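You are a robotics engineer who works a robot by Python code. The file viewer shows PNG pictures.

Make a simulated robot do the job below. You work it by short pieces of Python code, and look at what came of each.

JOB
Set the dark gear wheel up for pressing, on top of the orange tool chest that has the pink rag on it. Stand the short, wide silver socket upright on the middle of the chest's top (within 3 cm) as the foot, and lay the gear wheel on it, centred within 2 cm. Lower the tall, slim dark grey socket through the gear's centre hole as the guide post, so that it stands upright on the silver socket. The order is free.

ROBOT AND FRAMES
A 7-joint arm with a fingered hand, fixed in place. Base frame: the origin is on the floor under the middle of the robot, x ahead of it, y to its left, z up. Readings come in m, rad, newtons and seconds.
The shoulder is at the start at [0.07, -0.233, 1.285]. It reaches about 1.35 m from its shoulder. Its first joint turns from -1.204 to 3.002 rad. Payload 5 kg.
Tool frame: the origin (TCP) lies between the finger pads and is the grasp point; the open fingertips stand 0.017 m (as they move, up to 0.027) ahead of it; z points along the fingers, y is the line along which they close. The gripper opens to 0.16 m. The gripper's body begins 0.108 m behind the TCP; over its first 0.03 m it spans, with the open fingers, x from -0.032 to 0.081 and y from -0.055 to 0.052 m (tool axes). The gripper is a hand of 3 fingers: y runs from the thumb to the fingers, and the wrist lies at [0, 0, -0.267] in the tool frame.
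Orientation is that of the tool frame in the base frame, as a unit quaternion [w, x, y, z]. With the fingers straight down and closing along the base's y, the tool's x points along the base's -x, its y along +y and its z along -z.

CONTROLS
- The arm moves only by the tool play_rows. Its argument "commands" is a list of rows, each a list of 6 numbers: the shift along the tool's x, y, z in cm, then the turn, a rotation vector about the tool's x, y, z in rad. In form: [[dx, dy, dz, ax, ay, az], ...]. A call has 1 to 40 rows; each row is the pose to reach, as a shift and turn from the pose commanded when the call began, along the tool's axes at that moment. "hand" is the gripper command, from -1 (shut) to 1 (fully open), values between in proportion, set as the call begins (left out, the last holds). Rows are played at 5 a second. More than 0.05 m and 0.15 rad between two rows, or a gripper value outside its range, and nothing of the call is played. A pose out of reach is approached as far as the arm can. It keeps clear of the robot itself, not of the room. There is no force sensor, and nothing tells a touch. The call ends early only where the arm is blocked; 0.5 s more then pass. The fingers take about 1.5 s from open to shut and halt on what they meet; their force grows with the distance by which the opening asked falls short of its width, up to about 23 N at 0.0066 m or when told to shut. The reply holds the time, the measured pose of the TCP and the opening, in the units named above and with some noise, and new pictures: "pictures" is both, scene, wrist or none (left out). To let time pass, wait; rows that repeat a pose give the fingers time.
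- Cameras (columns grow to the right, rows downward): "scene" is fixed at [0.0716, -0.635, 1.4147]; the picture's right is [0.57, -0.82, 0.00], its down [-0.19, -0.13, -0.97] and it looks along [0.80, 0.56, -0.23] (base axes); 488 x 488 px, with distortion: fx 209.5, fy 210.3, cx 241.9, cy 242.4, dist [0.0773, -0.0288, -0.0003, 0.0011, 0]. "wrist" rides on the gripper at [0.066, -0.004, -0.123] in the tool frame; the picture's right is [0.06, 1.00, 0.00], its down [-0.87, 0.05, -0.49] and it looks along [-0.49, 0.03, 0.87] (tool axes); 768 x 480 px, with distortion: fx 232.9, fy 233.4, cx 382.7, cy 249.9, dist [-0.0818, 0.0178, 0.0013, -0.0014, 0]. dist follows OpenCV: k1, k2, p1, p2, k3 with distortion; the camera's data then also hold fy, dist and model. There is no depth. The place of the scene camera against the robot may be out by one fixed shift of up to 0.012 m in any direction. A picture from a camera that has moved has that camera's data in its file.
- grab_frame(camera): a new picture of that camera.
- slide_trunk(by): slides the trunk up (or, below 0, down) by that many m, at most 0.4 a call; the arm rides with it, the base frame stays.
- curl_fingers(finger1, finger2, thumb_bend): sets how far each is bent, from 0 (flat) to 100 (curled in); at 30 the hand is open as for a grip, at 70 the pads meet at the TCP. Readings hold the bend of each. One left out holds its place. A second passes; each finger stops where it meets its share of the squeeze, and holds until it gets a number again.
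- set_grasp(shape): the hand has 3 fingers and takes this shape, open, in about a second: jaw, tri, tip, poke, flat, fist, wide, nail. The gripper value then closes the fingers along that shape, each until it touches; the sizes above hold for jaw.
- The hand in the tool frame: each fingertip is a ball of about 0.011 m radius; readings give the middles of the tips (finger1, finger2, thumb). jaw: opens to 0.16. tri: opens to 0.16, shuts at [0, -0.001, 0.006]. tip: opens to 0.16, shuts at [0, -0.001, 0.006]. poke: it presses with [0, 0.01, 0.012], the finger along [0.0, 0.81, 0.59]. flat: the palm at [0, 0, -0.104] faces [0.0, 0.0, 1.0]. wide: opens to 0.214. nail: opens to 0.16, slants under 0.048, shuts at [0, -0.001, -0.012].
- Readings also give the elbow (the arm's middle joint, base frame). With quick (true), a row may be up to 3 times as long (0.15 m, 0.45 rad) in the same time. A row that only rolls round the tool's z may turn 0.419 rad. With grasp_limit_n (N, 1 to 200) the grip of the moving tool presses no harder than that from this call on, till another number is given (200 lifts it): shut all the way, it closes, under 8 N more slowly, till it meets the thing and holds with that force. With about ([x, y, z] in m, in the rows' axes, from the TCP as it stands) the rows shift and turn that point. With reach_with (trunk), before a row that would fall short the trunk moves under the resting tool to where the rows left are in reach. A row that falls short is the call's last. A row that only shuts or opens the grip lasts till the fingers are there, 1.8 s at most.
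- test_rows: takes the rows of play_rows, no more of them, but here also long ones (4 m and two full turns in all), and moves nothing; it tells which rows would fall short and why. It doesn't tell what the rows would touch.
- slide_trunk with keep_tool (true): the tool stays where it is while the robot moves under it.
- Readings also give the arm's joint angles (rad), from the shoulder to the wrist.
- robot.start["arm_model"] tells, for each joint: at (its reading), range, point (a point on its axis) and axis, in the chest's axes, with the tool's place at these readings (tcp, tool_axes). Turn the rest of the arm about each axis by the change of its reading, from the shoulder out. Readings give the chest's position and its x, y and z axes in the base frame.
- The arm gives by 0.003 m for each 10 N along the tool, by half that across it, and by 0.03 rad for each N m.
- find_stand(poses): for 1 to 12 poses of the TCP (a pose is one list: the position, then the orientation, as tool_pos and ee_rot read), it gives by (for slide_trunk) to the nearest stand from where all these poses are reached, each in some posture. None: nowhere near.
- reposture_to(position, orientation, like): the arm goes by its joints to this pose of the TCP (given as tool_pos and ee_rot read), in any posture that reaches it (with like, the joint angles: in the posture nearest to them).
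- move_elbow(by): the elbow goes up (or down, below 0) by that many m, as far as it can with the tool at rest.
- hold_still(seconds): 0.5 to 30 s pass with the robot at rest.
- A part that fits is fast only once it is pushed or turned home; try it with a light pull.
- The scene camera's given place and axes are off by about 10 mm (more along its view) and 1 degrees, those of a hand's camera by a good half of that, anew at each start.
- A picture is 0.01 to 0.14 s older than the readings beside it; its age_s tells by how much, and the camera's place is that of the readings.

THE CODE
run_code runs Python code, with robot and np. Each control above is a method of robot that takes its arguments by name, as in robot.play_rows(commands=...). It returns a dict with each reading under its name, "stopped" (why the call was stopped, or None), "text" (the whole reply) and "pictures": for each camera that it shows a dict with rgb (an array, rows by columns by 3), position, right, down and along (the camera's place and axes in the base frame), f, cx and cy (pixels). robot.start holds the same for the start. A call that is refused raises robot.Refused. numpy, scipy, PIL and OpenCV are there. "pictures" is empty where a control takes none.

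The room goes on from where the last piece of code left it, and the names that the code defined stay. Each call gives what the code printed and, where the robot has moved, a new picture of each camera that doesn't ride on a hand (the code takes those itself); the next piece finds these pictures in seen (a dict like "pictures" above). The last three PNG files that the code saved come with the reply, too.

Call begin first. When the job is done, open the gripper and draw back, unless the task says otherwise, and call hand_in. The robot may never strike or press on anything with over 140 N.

Request:
begin()

```text
The code runs in /workdir/runs/start0.
clock: 0.0
tool_pos: [0.693, 0.0416, 1.0782]
ee_rot: [-0.001, 0.0, 1.0, 0.0]
grip_width: 0.1598
shape: jaw
bend: [30.0, 30.0, 30.0]
fingertips: [[0.0156, 0.0902, 0.0072], [-0.015, 0.0897, 0.0069], [-0.0003, -0.0909, 0.0056]]
joint angles: [2.063, 0.288, -1.888, 1.857, -1.276, 0.4, 1.553]
elbow: [0.5569, -0.3595, 1.5335]
trunk travel left (down, up): [-0.675, 0.265]
chest position: [0.0051, -0.0025, 1.2837]
chest axes: [[1.0, -0.0002, -0.0047], [0.0002, 1.0, 0.0022], [0.0047, -0.0022, 1.0]]
at 0 s; pictures: scene
```

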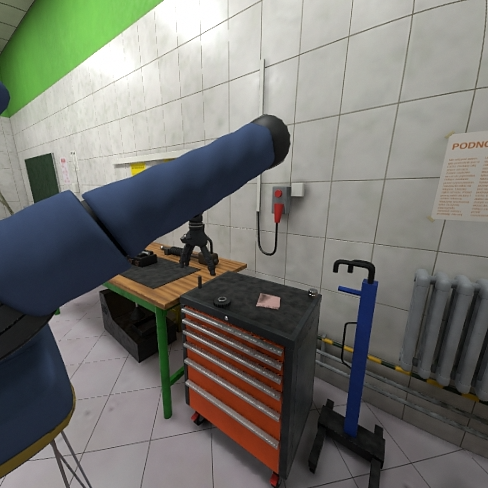

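```python
import numpy as np, cv2
from PIL import Image
print({k:v for k,v in robot.start.items() if k not in('pictures','text')})
print(robot.start['text'])
w=robot.grab_frame(camera='wrist')
print(w.keys())
pw=w['pictures']['wrist']
print({k:v for k,v in pw.items() if k!='rgb'})
Image.fromarray(pw['rgb']).resize((1536,960),Image.LANCZOS).save('w.png')
s=robot.grab_frame(camera='scene')['pictures']['scene']
print({k:v for k,v in s.items() if k!='rgb'})
Image.fromarray(s['rgb'][240:380,160:340]).resize((1260,980),Image.LANCZOS).save('s.png')
```

```text
{'stopped': None, 'clock': 0.0, 'tool_pos': [0.693, 0.0416, 1.0782], 'ee_rot': [-0.001, 0.0, 1.0, 0.0], 'grip_width': 0.1598, 'shape': 'jaw', 'bend': [30.0, 30.0, 30.0], 'fingertips': [[0.0156, 0.0902, 0.0072], [-0.015, 0.0897, 0.0069], [-0.0003, -0.0909, 0.0056]], 'joint angles': [2.063, 0.288, -1.888, 1.857, -1.276, 0.4, 1.553], 'elbow': [0.5569, -0.3595, 1.5335], 'trunk travel left (down, up)': [-0.675, 0.265], 'chest position': [0.0051, -0.0025, 1.2837], 'chest axes': [[1.0, -0.0002, -0.0047], [0.0002, 1.0, 0.0022], [0.0047, -0.0022, 1.0]], 'arm_model': {'at': [2.0628, 0.2885, -1.88792, 1.85668, -1.27531, 0.40003, 1.55317], 'range': [[-1.15192, 2.96706], [-0.40143, 2.56563], [-2.56563, 2.56563], [0.03491, 2.51327], [-1.46608, 1.46608], [-2.00713, 2.00713], [-3.00197, 3.00197]], 'point': [[0.0639, -0.1424, 0.0012], [0.0639, -0.2303, 0.0014], [0.2059, -0.2781, 0.0785], [0.5518, -0.3552, 0.2528], [0.6427, 0.0487, 0.153], [0.6802, 0.0477, 0.0666], [0.6806, 0.0475, 0.0116]], 'axis': [[0.0, -1.0, 0.0022], [0.4766, -0.002, -0.8791], [0.8428, -0.2834, 0.4576], [-0.3749, 0.301, 0.8769], [0.9175, -0.0151, 0.3974], [0.0179, 0.9998, -0.0035], [0.0086, -0.0036, -1.0]], 'slides': [False, False, False, False, False, False, False],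 'tcp': [0.6825, 0.0468, -0.2002], 'tool_axes': [[-1.0, 0.0003, -0.0086], [0.0003, 1.0, -0.0036], [0.0086, -0.0036, -1.0]]}}
clock: 0.0
tool_pos: [0.693, 0.0416, 1.0782]
ee_rot: [-0.001, 0.0, 1.0, 0.0]
grip_width: 0.1598
shape: jaw
bend: [30.0, 30.0, 30.0]
fingertips: [[0.0156, 0.0902, 0.0072], [-0.015, 0.0897, 0.0069], [-0.0003, -0.0909, 0.0056]]
joint angles: [2.063, 0.288, -1.888, 1.857, -1.276, 0.4, 1.553]
elbow: [0.5569, -0.3595, 1.5335]
trunk travel left (down, up): [-0.675, 0.265]
chest position: [0.0051, -0.0025, 1.2837]
chest axes: [[1.0, -0.0002, -0.0047], [0.0002, 1.0, 0.0022], [0.0047, -0.0022, 1.0]]
dict_keys(['stopped', 'text', 'taken', 'pictures'])
{'position': array([0.6265, 0.0374, 1.199 ]), 'right': array([-6.120e-02,  9.981e-01,  6.000e-04]), 'down': array([0.87  , 0.0531, 0.4903]), 'along': array([ 0.4893,  0.0305, -0.8715]), 'f': 232.9, 'cx': 382.7, 'cy': 249.9, 'fy': 233.4, 'dist': array([-0.0818,  0.0178,  0.0013, -0.0014,  0.    ]), 'model': 'radial', 'age_s': 0.041}
{'position': array([ 0.0716, -0.635 ,  1.4147]), 'right': array([ 0.5714, -0.8207,  0.    ]), 'down': array([-0.1894, -0.1319, -0.973 ]), 'along': array([ 0.7985,  0.556 , -0.2308]), 'f': 209.5, 'cx': 241.9, 'cy': 242.4, 'fy': 210.3, 'dist': array([ 0.0773, -0.0288, -0.0003,  0.0011,  0.    ]), 'model': 'radial', 'age_s': 0.031}
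at 0 s; pictures: w.png, s.png
```

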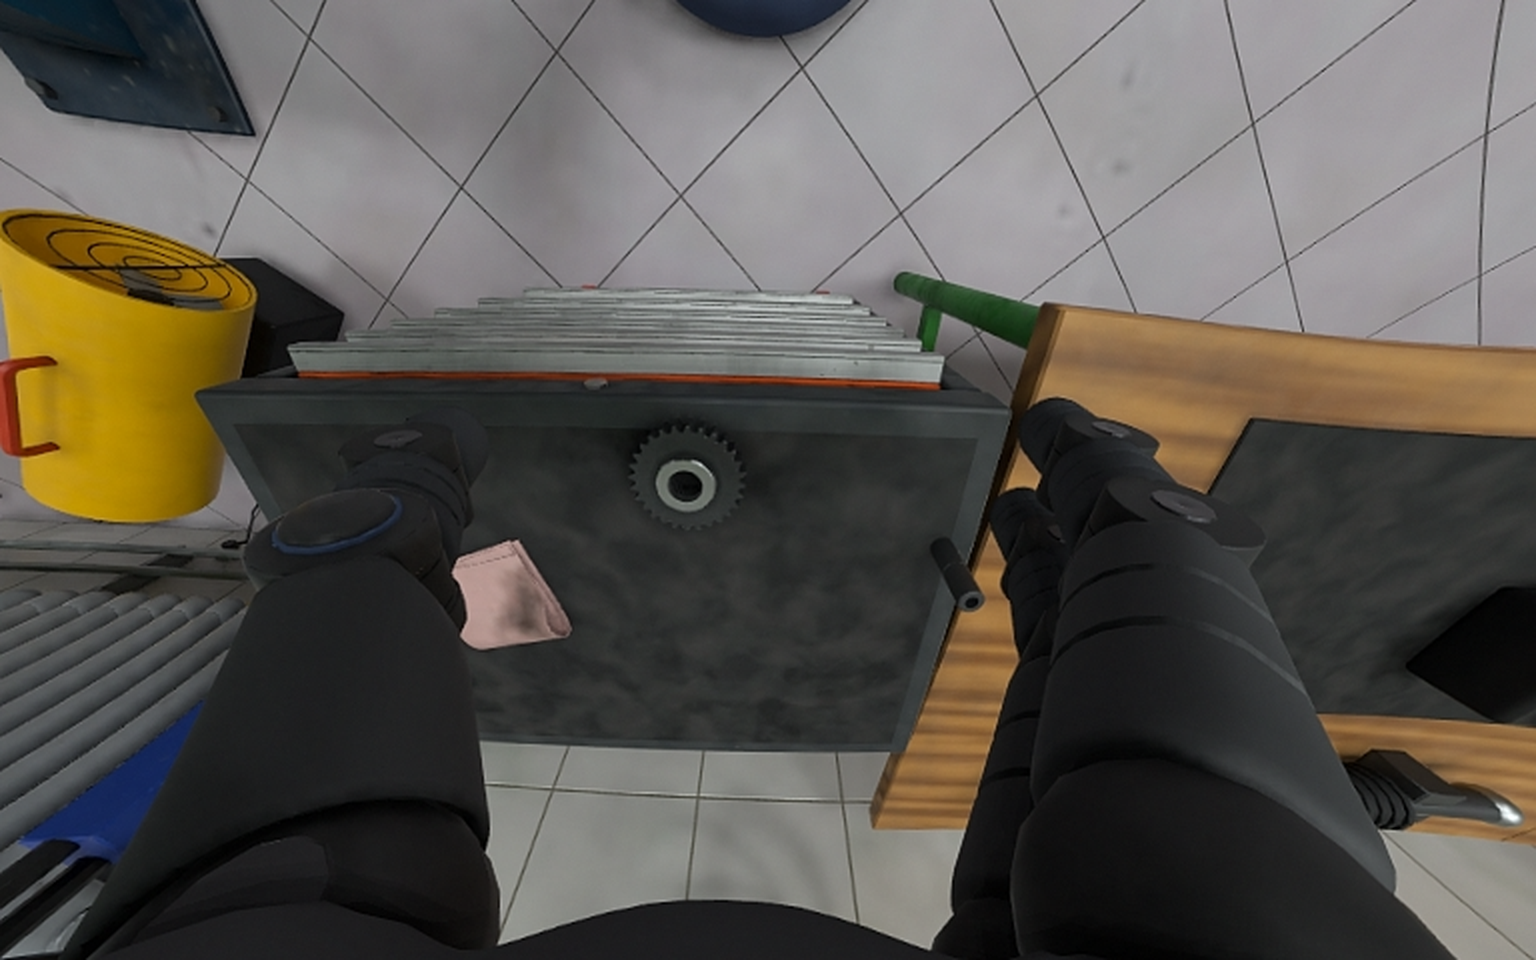

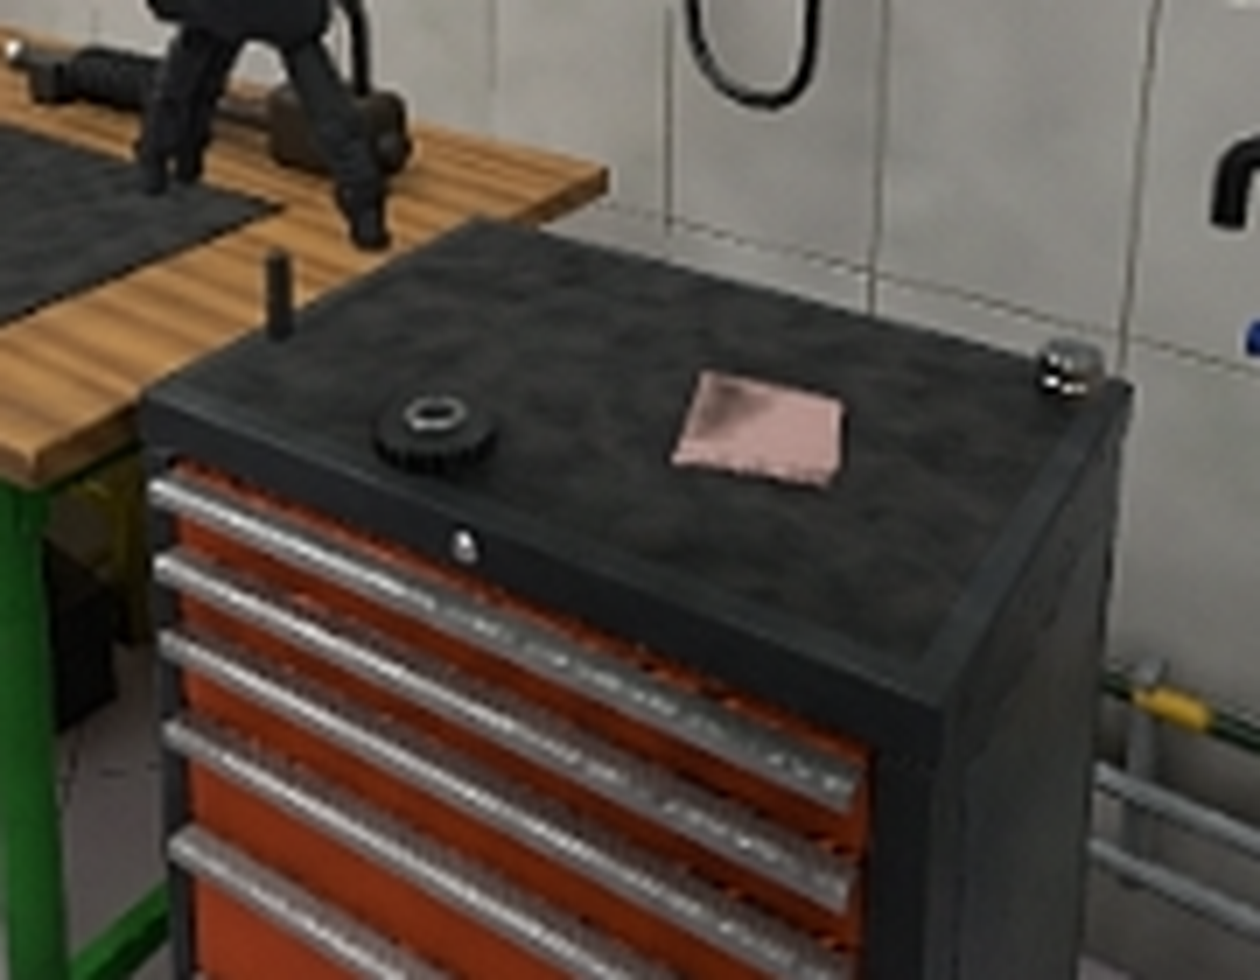

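```python
from scipy.spatial.transform import Rotation as Rot
def KD(p):
    return np.array([[p['f'],0,p['cx']],[0,p.get('fy',p['f']),p['cy']],[0,0,1.]]), np.array(p['dist'],float)
def Rc(p): return np.array([p['right'],p['down'],p['along']]).T
def ray(p,u,v):
    K,D=KD(p)
    x=cv2.undistortPointsIter(np.array([[[u,v]]],float),K,D,None,None,(cv2.TERM_CRITERIA_COUNT|cv2.TERM_CRITERIA_EPS,100,1e-10))[0,0]
    d=Rc(p)@np.array([x[0],x[1],1]); return np.array(p['position']),d/np.linalg.norm(d)
def onz(p,u,v,z):
    o,d=ray(p,u,v); return o+d*(z-o[2])/d[2]
def proj(p,X):
    X=np.atleast_2d(X); K,D=KD(p)
    c=(X-np.array(p['position']))@Rc(p)
    return cv2.projectPoints(c.reshape(-1,1,3),np.zeros(3),np.zeros(3),K,D)[0].reshape(-1,2)
def tri(obs):
    A=np.zeros((3,3));b=np.zeros(3);rs=[]
    for p,u,v in obs:
        o,d=ray(p,u,v);M=np.eye(3)-np.outer(d,d);A+=M;b+=M@o;rs.append((o,M))
    X=np.linalg.solve(A,b)
    return X,[round(float(np.linalg.norm(M@(X-o))),4) for o,M in rs]
def crop(p,x0,y0,x1,y1,k,name,gain=1.0,gam=1.0):
    a=p['rgb'][y0:y1,x0:x1].astype(float)/255
    a=np.clip((a*gain)**gam,0,1)
    Image.fromarray((a*255).astype(np.uint8)).resize(((x1-x0)*k,(y1-y0)*k),Image.BICUBIC).save(name)
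np.set_printoptions(precision=4,suppress=True)
def S(u,v): return (s,160+(u+.5)/7-.5,240+(v+.5)/7-.5)
def W(u,v): return (pw,(u+.5)/2-.5,(v+.5)/2-.5)
print('gear',tri([S(436,412),W(686,485)]))
print('post top',tri([S(278,254),W(971,601)]))
print('post bot',tri([S(280,335),W(941,548)]))
print('FL',tri([S(143,395),W(1010,410)]))
print('FR',tri([S(940,710),W(196,393)]))
print('BL',tri([S(478,216),W(906,750)]))
print('rag',tri([S(700,370),W(571,635)]),tri([S(675,462),W(518,541)]))
```

```text
gear (array([ 0.7865, -0.0123,  0.9065]), [0.0048, 0.0048])
post top (array([0.8323, 0.1877, 0.9632]), [0.0039, 0.0039])
post bot (array([0.8365, 0.192 , 0.8922]), [0.0023, 0.0023])
FL (array([0.7201, 0.2168, 0.8842]), [0.0024, 0.0024])
FR (array([ 0.7445, -0.3986,  0.8729]), [0.004, 0.004])
BL (array([1.1402, 0.2335, 0.8826]), [0.0079, 0.0079])
rag (array([ 0.9587, -0.1258,  0.8957]), [0.0078, 0.0078]) (array([ 0.8638, -0.1621,  0.8796]), [0.0053, 0.0053])
at 0 s; pictures: none, as the robot has not moved
```

```python
def q2R(q): return Rot.from_quat([q[1],q[2],q[3],q[0]]).as_matrix()
def R2q(R):
    q=Rot.from_matrix(R).as_quat(); return [float(q[3]),float(q[0]),float(q[1]),float(q[2])]
RD=np.diag([-1.,1,-1])
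def Rz(a): return Rot.from_euler('z',a,degrees=True).as_matrix()
def Ry(a): return Rot.from_euler('y',a,degrees=True).as_matrix()
def Rx(a): return Rot.from_euler('x',a,degrees=True).as_matrix()
st={'p':np.array(robot.start['tool_pos']),'R':q2R(robot.start['ee_rot']),'last':robot.start}
def mkrows(p,R,step=0.03,astep=0.1):
    p0,R0=st['p'],st['R']
    d=R0.T@(np.array(p)-p0); rv=Rot.from_matrix(R0.T@R).as_rotvec()
    n=int(max(1,np.ceil(np.linalg.norm(d)/step),np.ceil(np.linalg.norm(rv)/astep)))
    return [list(map(float,np.r_[d*100*i/n,rv*i/n])) for i in range(1,n+1)]
def show(r):
    R=q2R(r['ee_rot'])
    print('t',r['clock'],'pos',r['tool_pos'],'err',np.round((np.array(r['tool_pos'])-st['p'])*1000,1),'rerr',np.round(Rot.from_matrix(R@st['R'].T).as_rotvec(),3),'w',r['grip_width'],'stop',r['stopped'])
def go(p,R=None,step=0.03,astep=0.1,hand=None,extra=0,quiet=False,**kw):
    if R is None: R=st['R']
    rows=mkrows(p,R,step,astep)
    assert len(rows)+extra<=40,len(rows)
    rows+= [rows[-1]]*extra
    if hand is not None: kw['hand']=hand
    r=robot.play_rows(commands=rows,**kw)
    st['p']=np.array(p,float);st['R']=R;st['last']=r
    if not quiet or r['stopped']: show(r)
    if r['stopped']:
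        print(r['text']); st['p']=np.array(r['tool_pos']); st['R']=q2R(r['ee_rot'])
        raise RuntimeError('stopped')
    return r
def test(p,R=None):
    if R is None: R=st['R']
    print(robot.test_rows(commands=mkrows(p,R,0.04,0.14))['text'])
V={}
def snap(name,save=True,k=2):
    p=robot.grab_frame(camera='wrist')['pictures']['wrist']; V[name]=p
    if save: crop(p,0,0,768,480,k,name+'.png',gam=0.8)
    return p
V['w0']=pw
test([0.80,-0.08,1.2],RD)
go([0.75,-0.08,1.22],RD,extra=2); snap('a1')
test([0.92,-0.25,1.18],RD@Ry(0))
print(st['last']['text'])
```

```text
every row is in reach
fingertips at the last pose, as now bent (base frame): [[0.783, 0.011, 1.194], [0.813, 0.011, 1.194], [0.798, -0.171, 1.196]]
t 2.8 pos [0.7484, -0.0777, 1.2192] err [-1.6  2.3 -0.8] rerr [0.002 0.002 0.   ] w 0.1599 stop None
every row is in reach
fingertips at the last pose, as now bent (base frame): [[0.903, -0.159, 1.175], [0.933, -0.159, 1.175], [0.918, -0.341, 1.176]]
clock: 2.8
tool_pos: [0.7484, -0.0777, 1.2192]
ee_rot: [-0.001, 0.0, 1.0, 0.001]
grip_width: 0.1599
shape: jaw
bend: [30.0, 30.0, 30.0]
fingertips: [[0.0149, 0.0904, 0.0062], [-0.0147, 0.0902, 0.0055], [-0.0003, -0.0909, 0.0056]]
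joint angles: [2.367, 0.37, -2.128, 1.749, -1.222, 0.677, 1.29]
elbow: [0.462, -0.4051, 1.6518]
joints allow a turn about the tool's z of: [1.745, -4.363]
trunk travel left (down, up): [-0.675, 0.265]
chest position: [0.0061, -0.0029, 1.284]
chest axes: [[1.0, 0.0, -0.0045], [0.0, 1.0, 0.0028], [0.0045, -0.0028, 1.0]]
at 3 s; pictures: scene, a1.png
```

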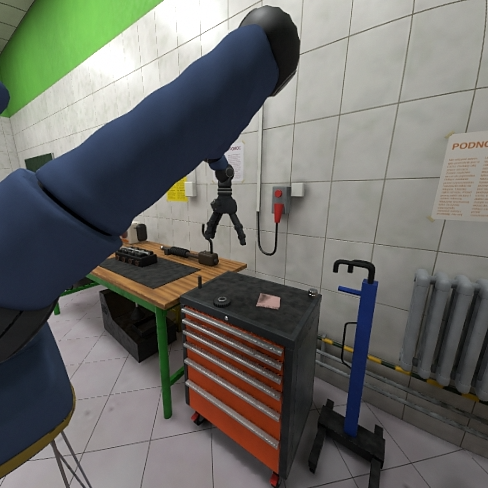

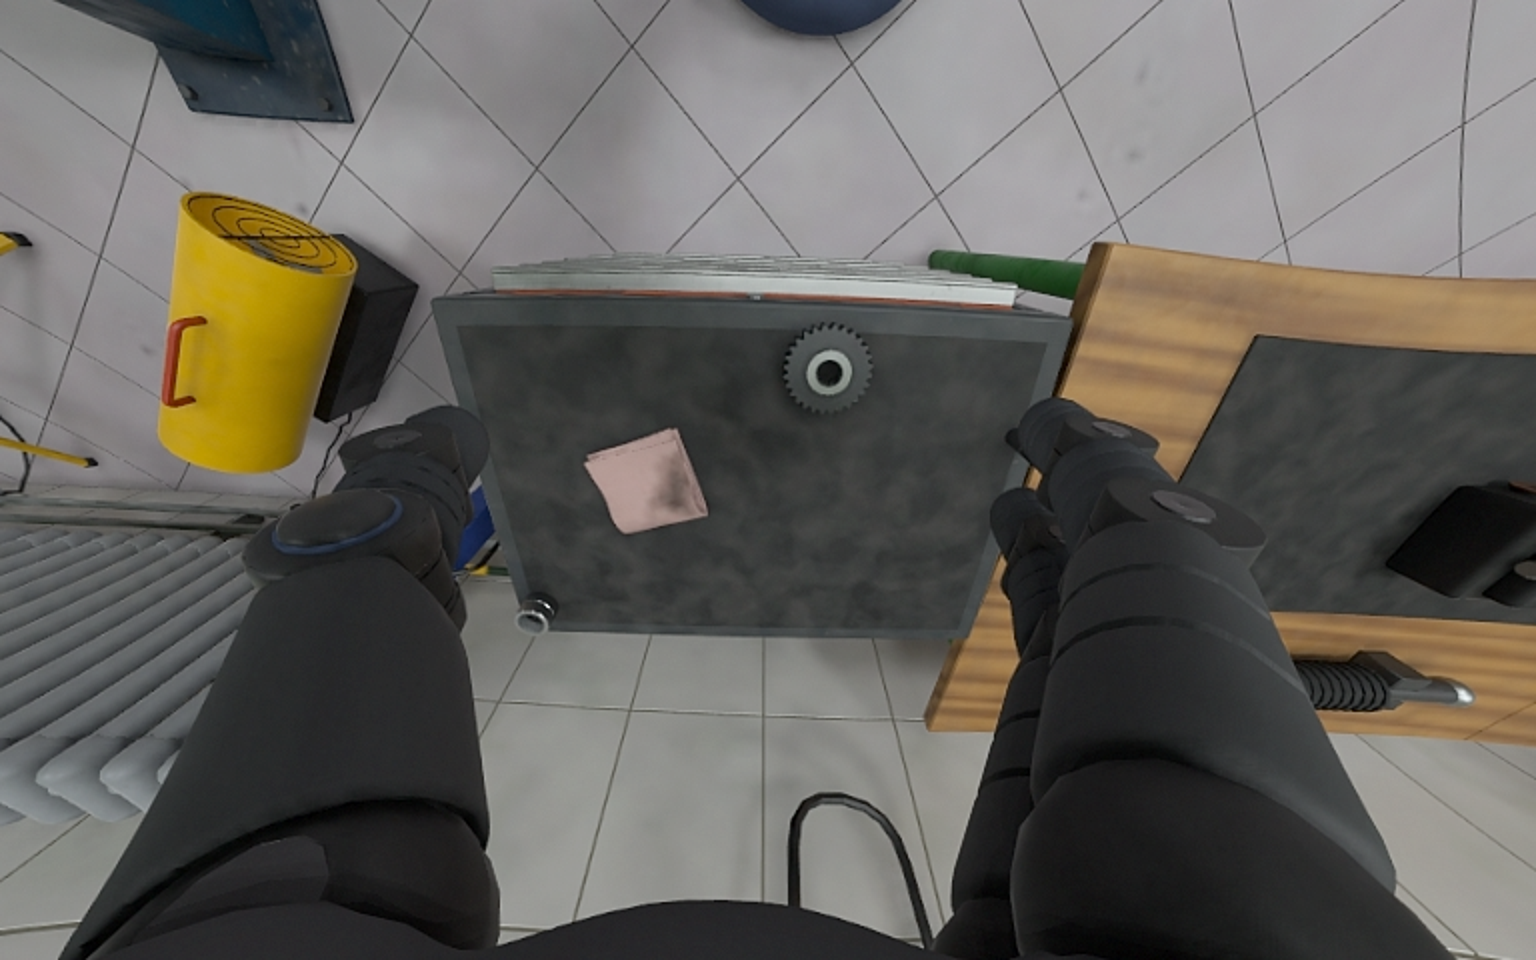

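```python
for nm in ['w0','a1']: pass
P={}  # tool poses for views
P['w0']=(np.array(robot.start['tool_pos']),q2R(robot.start['ee_rot']))
P['a1']=(np.array(st['last']['tool_pos']),q2R(st['last']['ee_rot']))
def snap(name,save=True,k=2):
    p=robot.grab_frame(camera='wrist')['pictures']['wrist']; V[name]=p
    P[name]=(np.array(st['last']['tool_pos']),q2R(st['last']['ee_rot']))
    if save: crop(p,0,0,768,480,k,name+'.png',gam=0.8)
    return p
print(robot.find_stand(poses=[[1.12,-0.34,0.90]+R2q(RD),[1.12,-0.34,1.05]+R2q(RD),[0.94,-0.08,0.9]+R2q(RD),[0.83,0.19,0.93]+R2q(RD)])['text'])
go([0.95,-0.25,1.10],RD,extra=3); snap('a2')
go([0.92,0.05,1.10],RD,extra=3); snap('a3')
go([0.90,-0.05,1.15],Rz(60)@RD,extra=3); snap('a4')
print(st['last']['text'])
```

```text
by: None
t 5.9 pos [0.9488, -0.2466, 1.1007] err [-1.2  3.4  0.7] rerr [0.002 0.002 0.   ] w 0.1599 stop None
t 9.7 pos [0.9169, 0.0505, 1.1004] err [-3.1  0.5  0.4] rerr [0.002 0.002 0.   ] w 0.1599 stop None
t 12.6 pos [0.898, -0.0497, 1.152] err [-2.   0.3  2. ] rerr [ 0.004  0.    -0.004] w 0.1599 stop None
clock: 12.6
tool_pos: [0.898, -0.0497, 1.152]
ee_rot: [0.001, -0.498, 0.867, 0.002]
grip_width: 0.1599
shape: jaw
bend: [30.0, 30.0, 30.0]
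fingertips: [[0.0149, 0.0904, 0.0062], [-0.0147, 0.0902, 0.0055], [-0.0003, -0.0909, 0.0056]]
joint angles: [2.204, 0.176, -2.269, 1.353, -1.15, 0.723, 0.066]
elbow: [0.533, -0.3048, 1.5985]
joints allow a turn about the tool's z of: [2.967, -3.142]
trunk travel left (down, up): [-0.675, 0.265]
chest position: [0.0077, -0.0026, 1.2857]
chest axes: [[1.0, 0.0, -0.0054], [0.0, 1.0, 0.0022], [0.0054, -0.0022, 1.0]]
at 13 s; pictures: scene, a2.png, a3.png, a4.png
```

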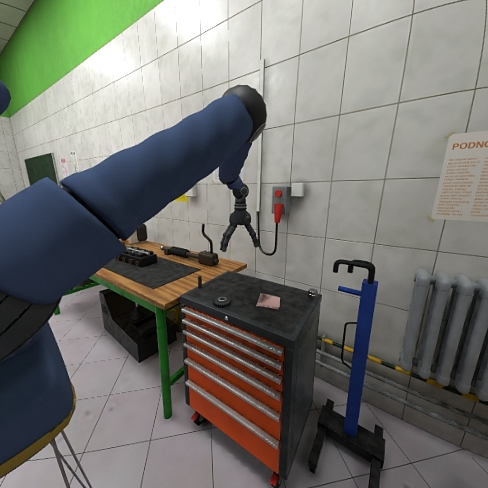

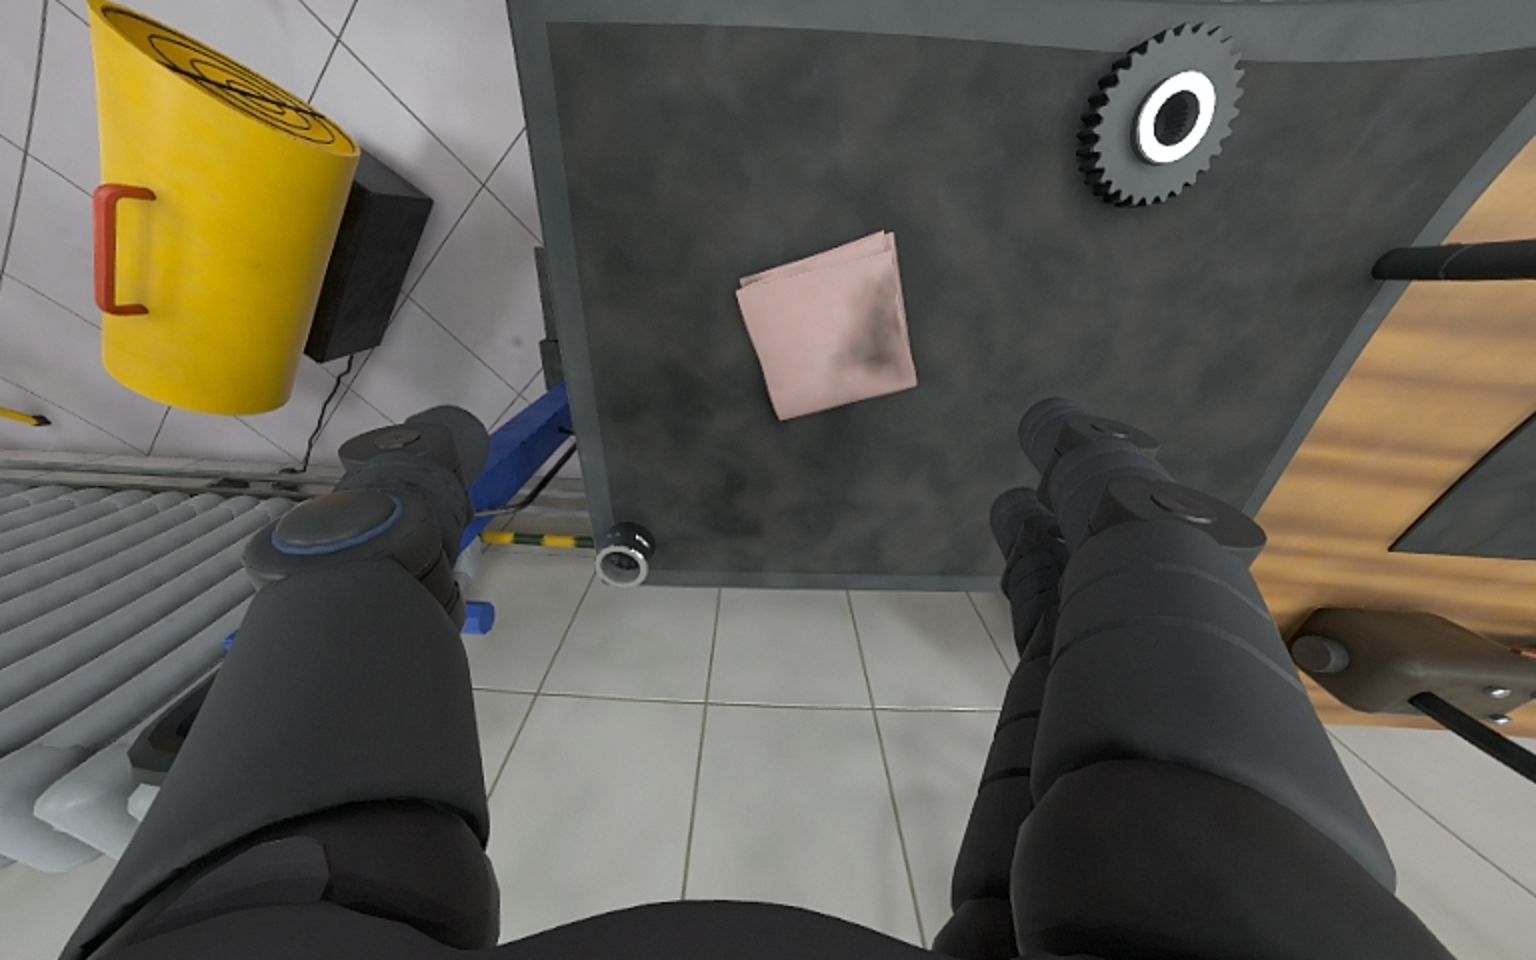

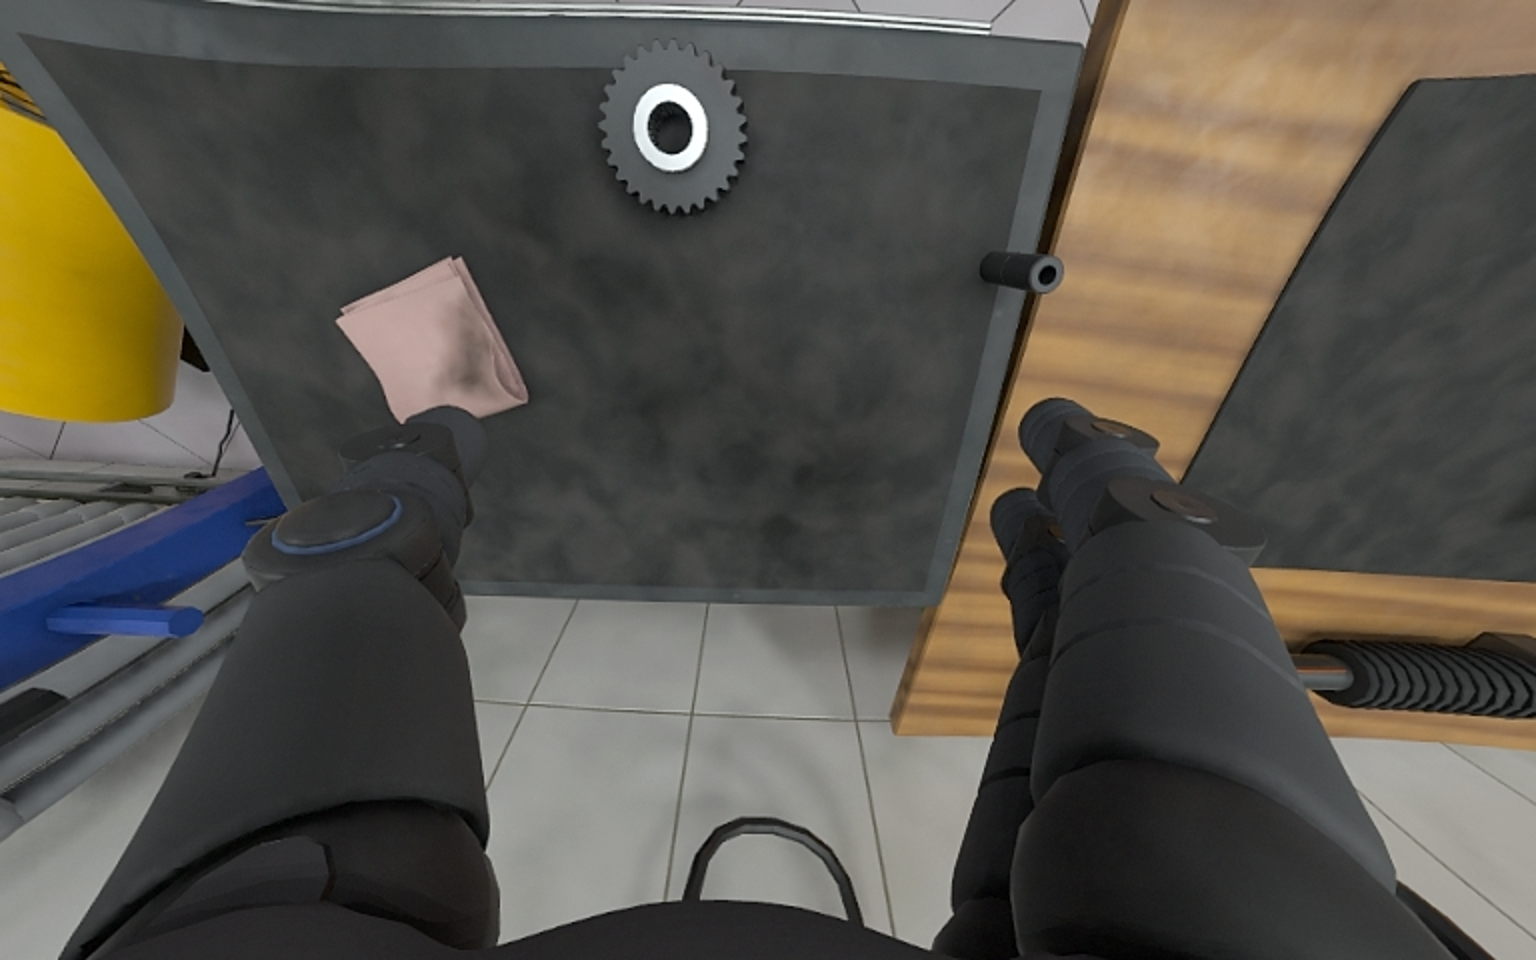

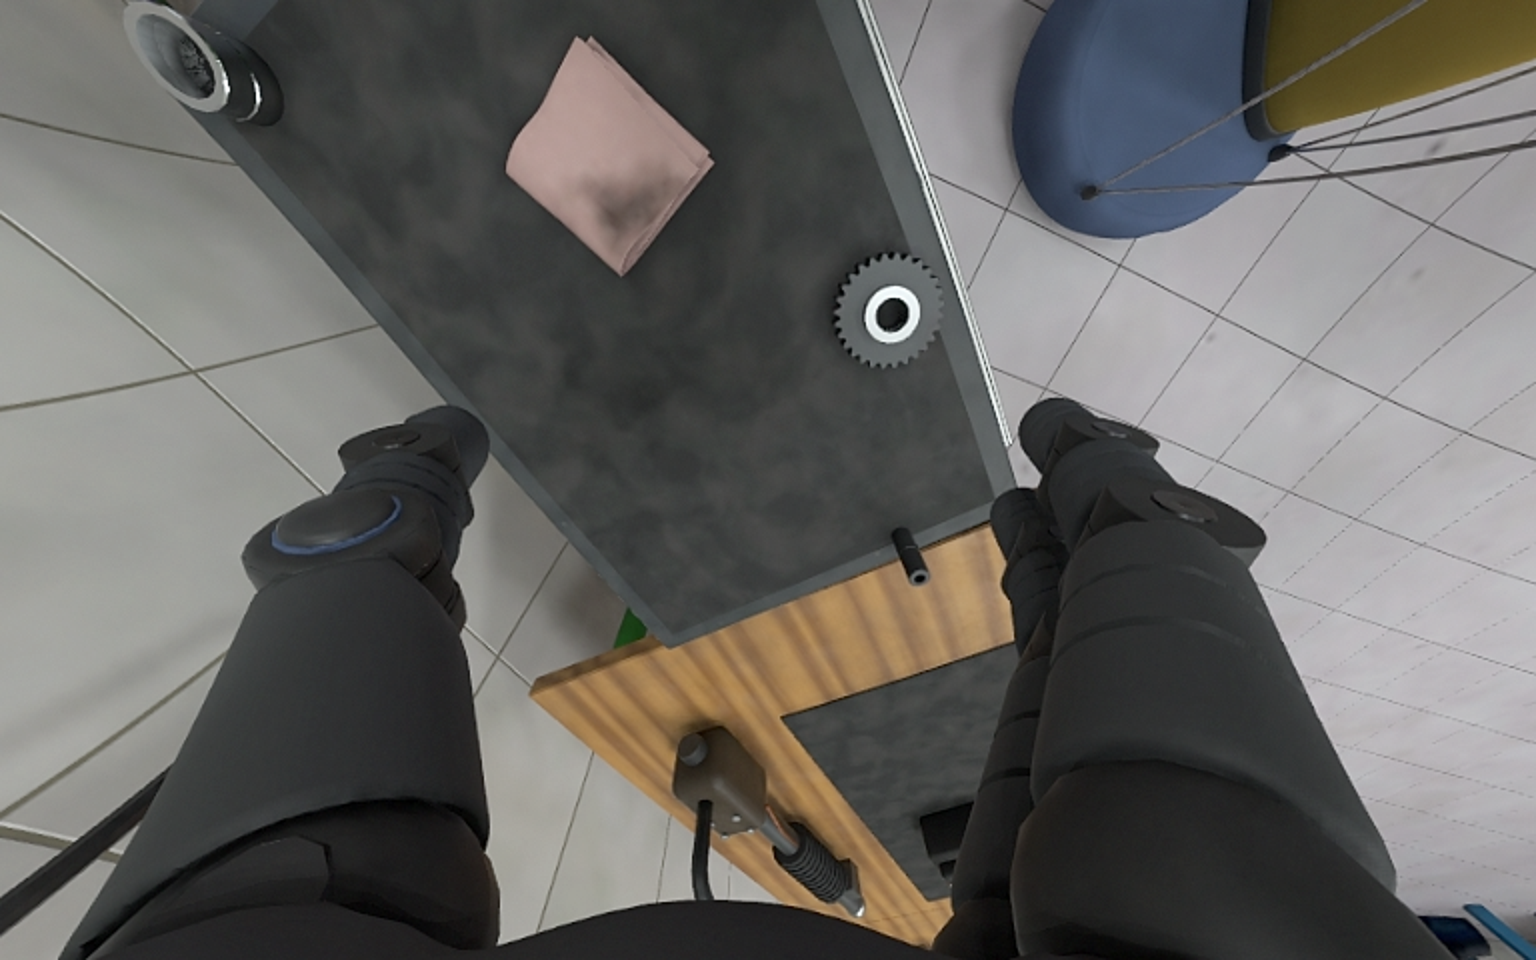

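```python
for pos in ([1.12,-0.34,0.90],[1.12,-0.34,1.0],[0.94,-0.08,0.9],[0.83,0.19,0.93],[0.79,0,0.89]):
    for tilt in (0,10,20,30):
        print(pos,tilt,robot.find_stand(poses=[pos+R2q(Ry(-tilt)@RD)])['text'])
print((Ry(-20)@RD)[:,2])
go([0.84,-0.03,1.12],Rz(150)@RD,extra=3); snap('a5')
go([0.88,0.0,1.12],Rz(50)@RD,extra=0)
go([0.86,0.03,1.12],Rz(-60)@RD,extra=3); snap('a6')
go([0.95,-0.08,1.15],Ry(20)@RD,extra=3); snap('a7')
```

```text
[1.12, -0.34, 0.9] 0 by: None
[1.12, -0.34, 0.9] 10 by: 0.0
[1.12, -0.34, 0.9] 20 by: 0.0
[1.12, -0.34, 0.9] 30 by: -0.1
[1.12, -0.34, 1.0] 0 by: None
[1.12, -0.34, 1.0] 10 by: 0.0
[1.12, -0.34, 1.0] 20 by: 0.0
[1.12, -0.34, 1.0] 30 by: 0.0
[0.94, -0.08, 0.9] 0 by: 0.0
[0.94, -0.08, 0.9] 10 by: 0.0
[0.94, -0.08, 0.9] 20 by: 0.0
[0.94, -0.08, 0.9] 30 by: 0.0
[0.83, 0.19, 0.93] 0 by: 0.0
[0.83, 0.19, 0.93] 10 by: 0.0
[0.83, 0.19, 0.93] 20 by: 0.0
[0.83, 0.19, 0.93] 30 by: 0.0
[0.79, 0, 0.89] 0 by: 0.0
[0.79, 0, 0.89] 10 by: 0.0
[0.79, 0, 0.89] 20 by: 0.0
[0.79, 0, 0.89] 30 by: 0.0
[ 0.342   0.     -0.9397]
t 16.5 pos [0.8389, -0.0296, 1.1217] err [-1.1  0.4  1.7] rerr [ 0.002  0.001 -0.   ] w 0.1599 stop None
t 20.7 pos [0.8764, 0.0001, 1.1213] err [-3.6  0.1  1.3] rerr [-0.001  0.002  0.001] w 0.1599 stop None
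t 25.4 pos [0.8577, 0.0307, 1.1225] err [-2.3  0.7  2.5] rerr [ 0.004  0.002 -0.004] w 0.1599 stop None
t 27.8 pos [0.9271, -0.0509, 1.1452] err [-22.9  29.1  -4.8] rerr [-0.045 -0.083 -0.267] w 0.1599 stop None
at 28 s; pictures: scene, a5.png, a6.png, a7.png
```

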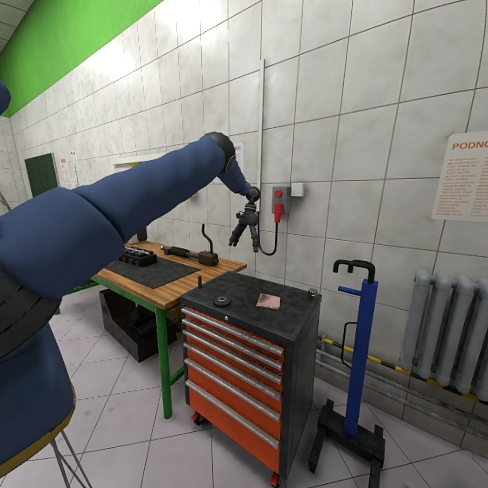

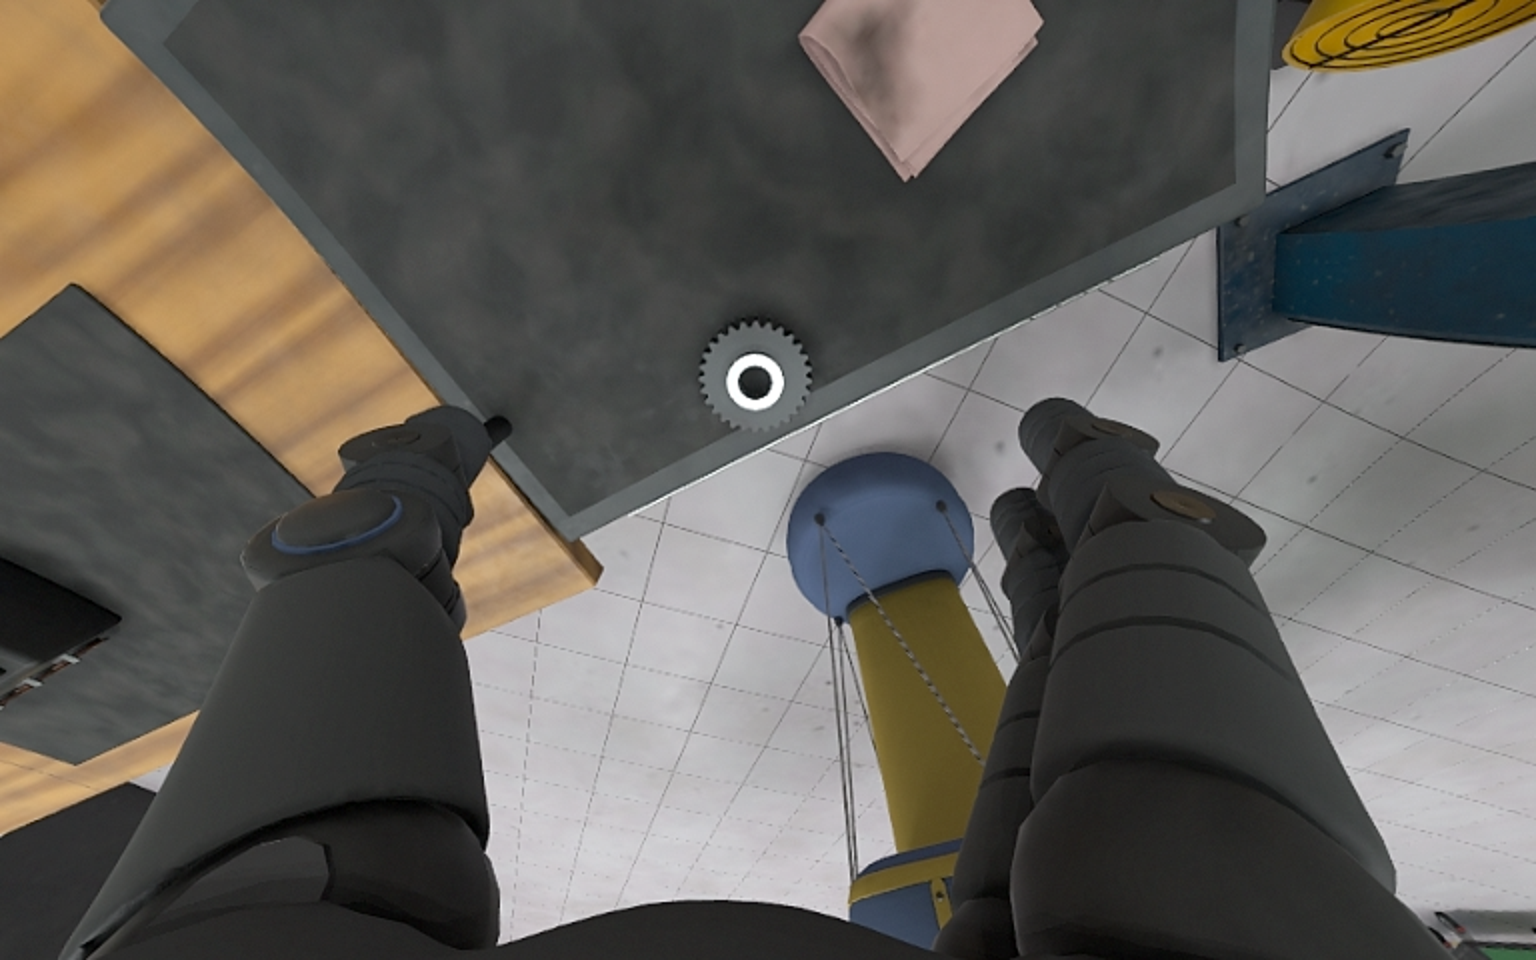

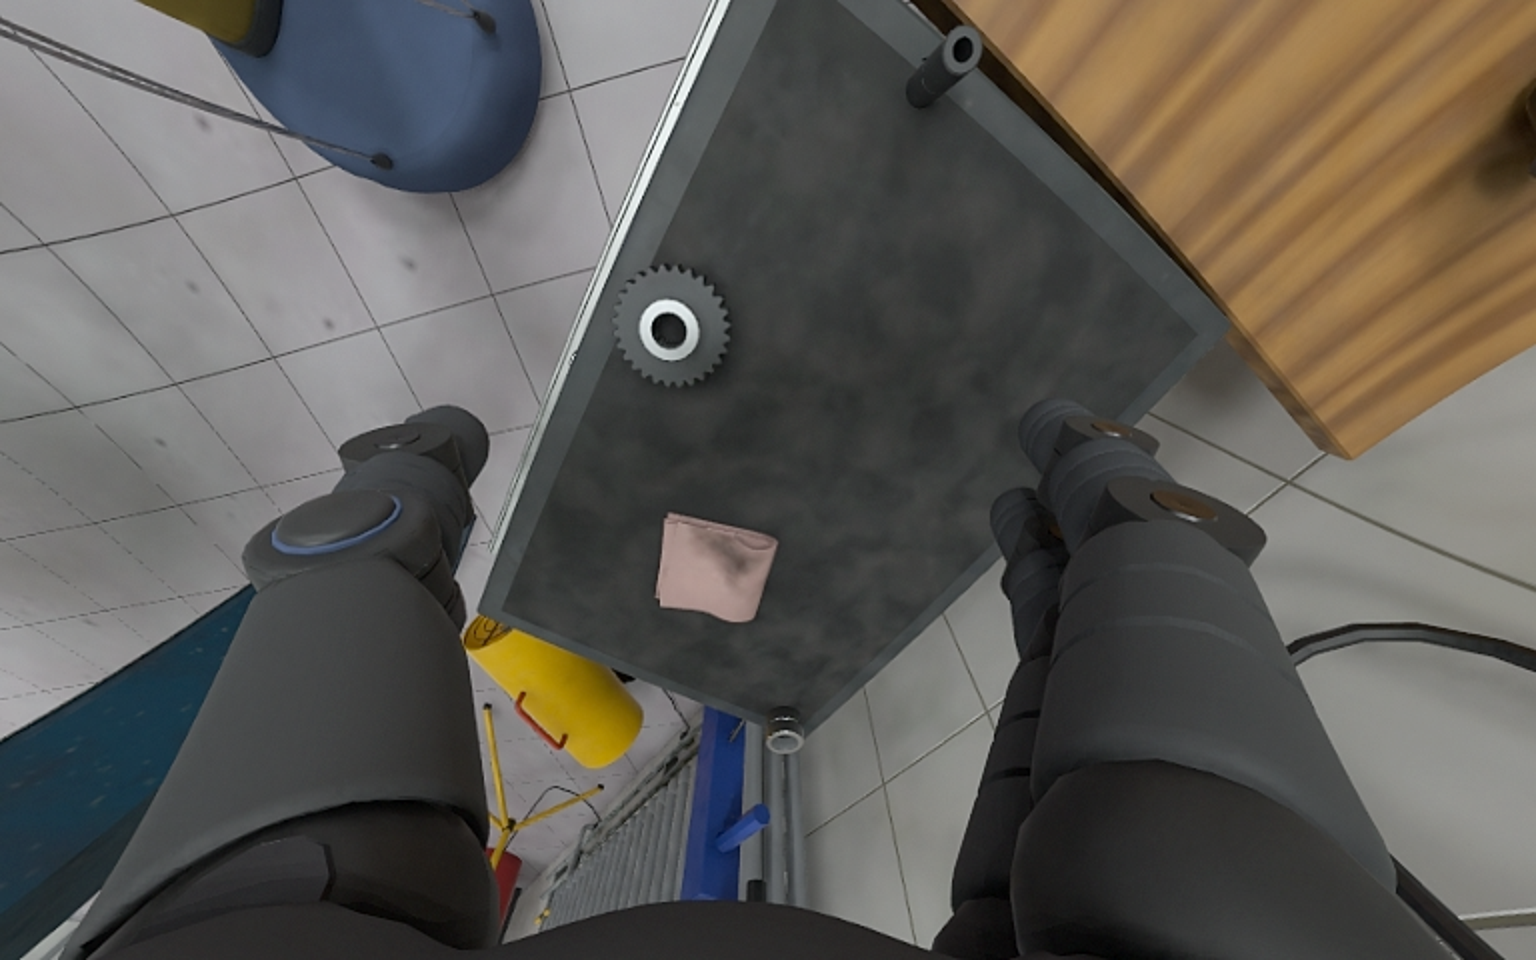

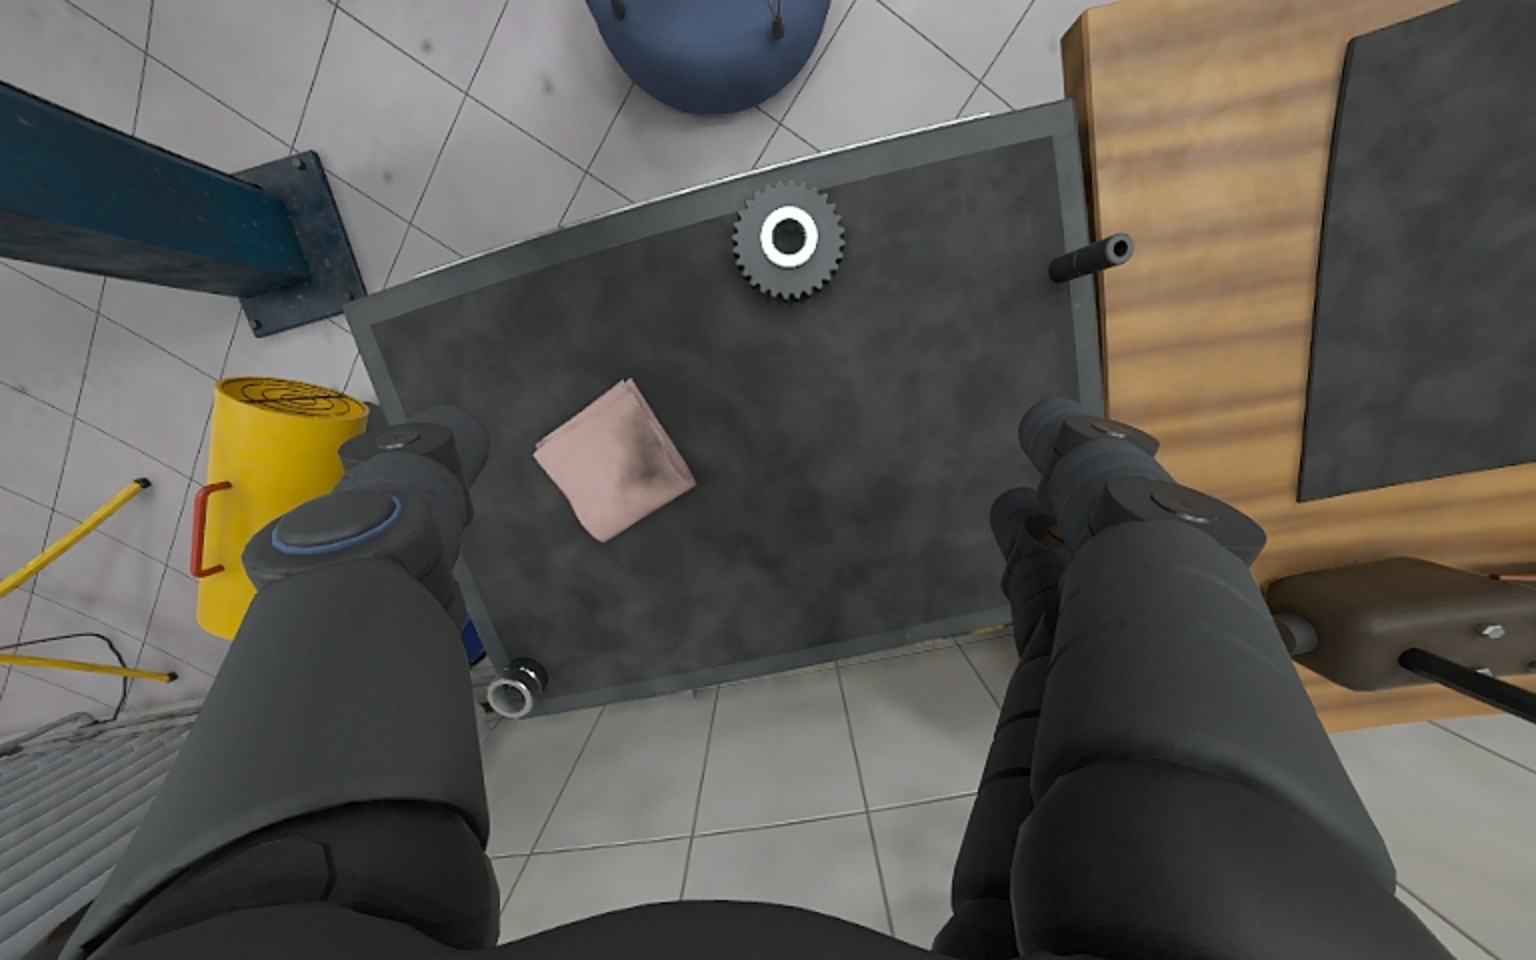

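```python
print(st['last']['text']); print(st['last'].keys())
print(robot.test_rows(commands=[[0,0,0,0,0,0]])['text'])
r=robot.play_rows(commands=[[0,0,0,0,0,0]]); print(r['text'])
# check camera poses vs tool poses
for n in V:
    p=V[n]; t,R=P[n]
    print(n,R.T@(p['position']-t),(R.T@Rc(p)).T.ravel())
```

```text
clock: 27.8
tool_pos: [0.9271, -0.0509, 1.1452]
ee_rot: [-0.131, 0.135, 0.982, 0.001]
grip_width: 0.1599
shape: jaw
bend: [30.0, 30.0, 30.0]
fingertips: [[0.0149, 0.0904, 0.0062], [-0.0147, 0.0902, 0.0055], [-0.0003, -0.0909, 0.0056]]
joint angles: [2.072, -0.058, -2.515, 0.862, -1.471, 1.192, 0.862]
elbow: [0.577, -0.1772, 1.5264]
out of reach, approached as far as the arm can: row 9 (row 9: joint 3, 5 at its end (1 is at the shoulder); short by 0.011 m and 0.087 rad)
joints allow a turn about the tool's z of: [2.094, -3.84]
trunk travel left (down, up): [-0.675, 0.265]
chest position: [0.0076, -0.0029, 1.2856]
chest axes: [[1.0, 0.0001, -0.0055], [-0.0001, 1.0, 0.0019], [0.0055, -0.0019, 1.0]]
dict_keys(['stopped', 'text', 'clock', 'tool_pos', 'ee_rot', 'grip_width', 'shape', 'bend', 'fingertips', 'joint angles', 'elbow', 'out of reach, approached as far as the arm can', "joints allow a turn about the tool's z of", 'trunk travel left (down, up)', 'chest position', 'chest axes', 'pictures'])
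every row is in reach
fingertips at the last pose, as now bent (base frame): [[0.933, 0.04, 1.138], [0.961, 0.032, 1.131], [0.9, -0.139, 1.142]]
clock: 29.0
tool_pos: [0.9236, -0.0503, 1.1441]
ee_rot: [-0.132, 0.133, 0.982, 0.0]
grip_width: 0.1599
shape: jaw
bend: [30.0, 30.0, 30.0]
fingertips: [[0.0149, 0.0904, 0.0062], [-0.0147, 0.0902, 0.0055], [-0.0003, -0.0909, 0.0056]]
joint angles: [2.072, -0.056, -2.508, 0.867, -1.471, 1.187, 0.867]
elbow: [0.5763, -0.18, 1.5264]
joints allow a turn about the tool's z of: [2.094, -4.014]
trunk travel left (down, up): [-0.675, 0.265]
chest position: [0.0067, -0.0019, 1.285]
chest axes: [[1.0, 0.0, -0.0057], [0.0, 1.0, 0.0016], [0.0057, -0.0016, 1.0]]
w0 [ 0.0667 -0.0042 -0.1207] [ 0.0612  0.9981 -0.0005 -0.869   0.0531 -0.492  -0.491   0.0305  0.8705]
a1 [ 0.0663 -0.0048 -0.1244] [ 0.0624  0.9981  0.0009 -0.8692  0.0548 -0.4912 -0.4903  0.0299  0.8711]
a2 [ 0.0668 -0.0055 -0.1219] [ 0.0623  0.9981  0.0009 -0.8688  0.0547 -0.4919 -0.491   0.0299  0.8707]
a3 [ 0.0661 -0.0031 -0.1239] [ 0.0613  0.9981  0.0003 -0.8696  0.0536 -0.4908 -0.4898  0.0299  0.8713]
a4 [ 0.0666 -0.0042 -0.1222] [ 0.0647  0.9979  0.0005 -0.8689  0.0566 -0.4916 -0.4906  0.0312  0.8708]
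a5 [ 0.0659 -0.0033 -0.1223] [ 0.0634  0.9979  0.0013 -0.8683  0.0557 -0.493  -0.492   0.0301  0.8701]
a6 [ 0.0667 -0.0038 -0.1231] [ 0.0642  0.998   0.0012 -0.8684  0.0565 -0.4927 -0.4917  0.0305  0.8703]
a7 [ 0.0677 -0.0036 -0.1222] [ 0.0637  0.9979  0.0021 -0.8693  0.0565 -0.4912 -0.4902  0.0295  0.8711]
at 29 s; pictures: scene
```

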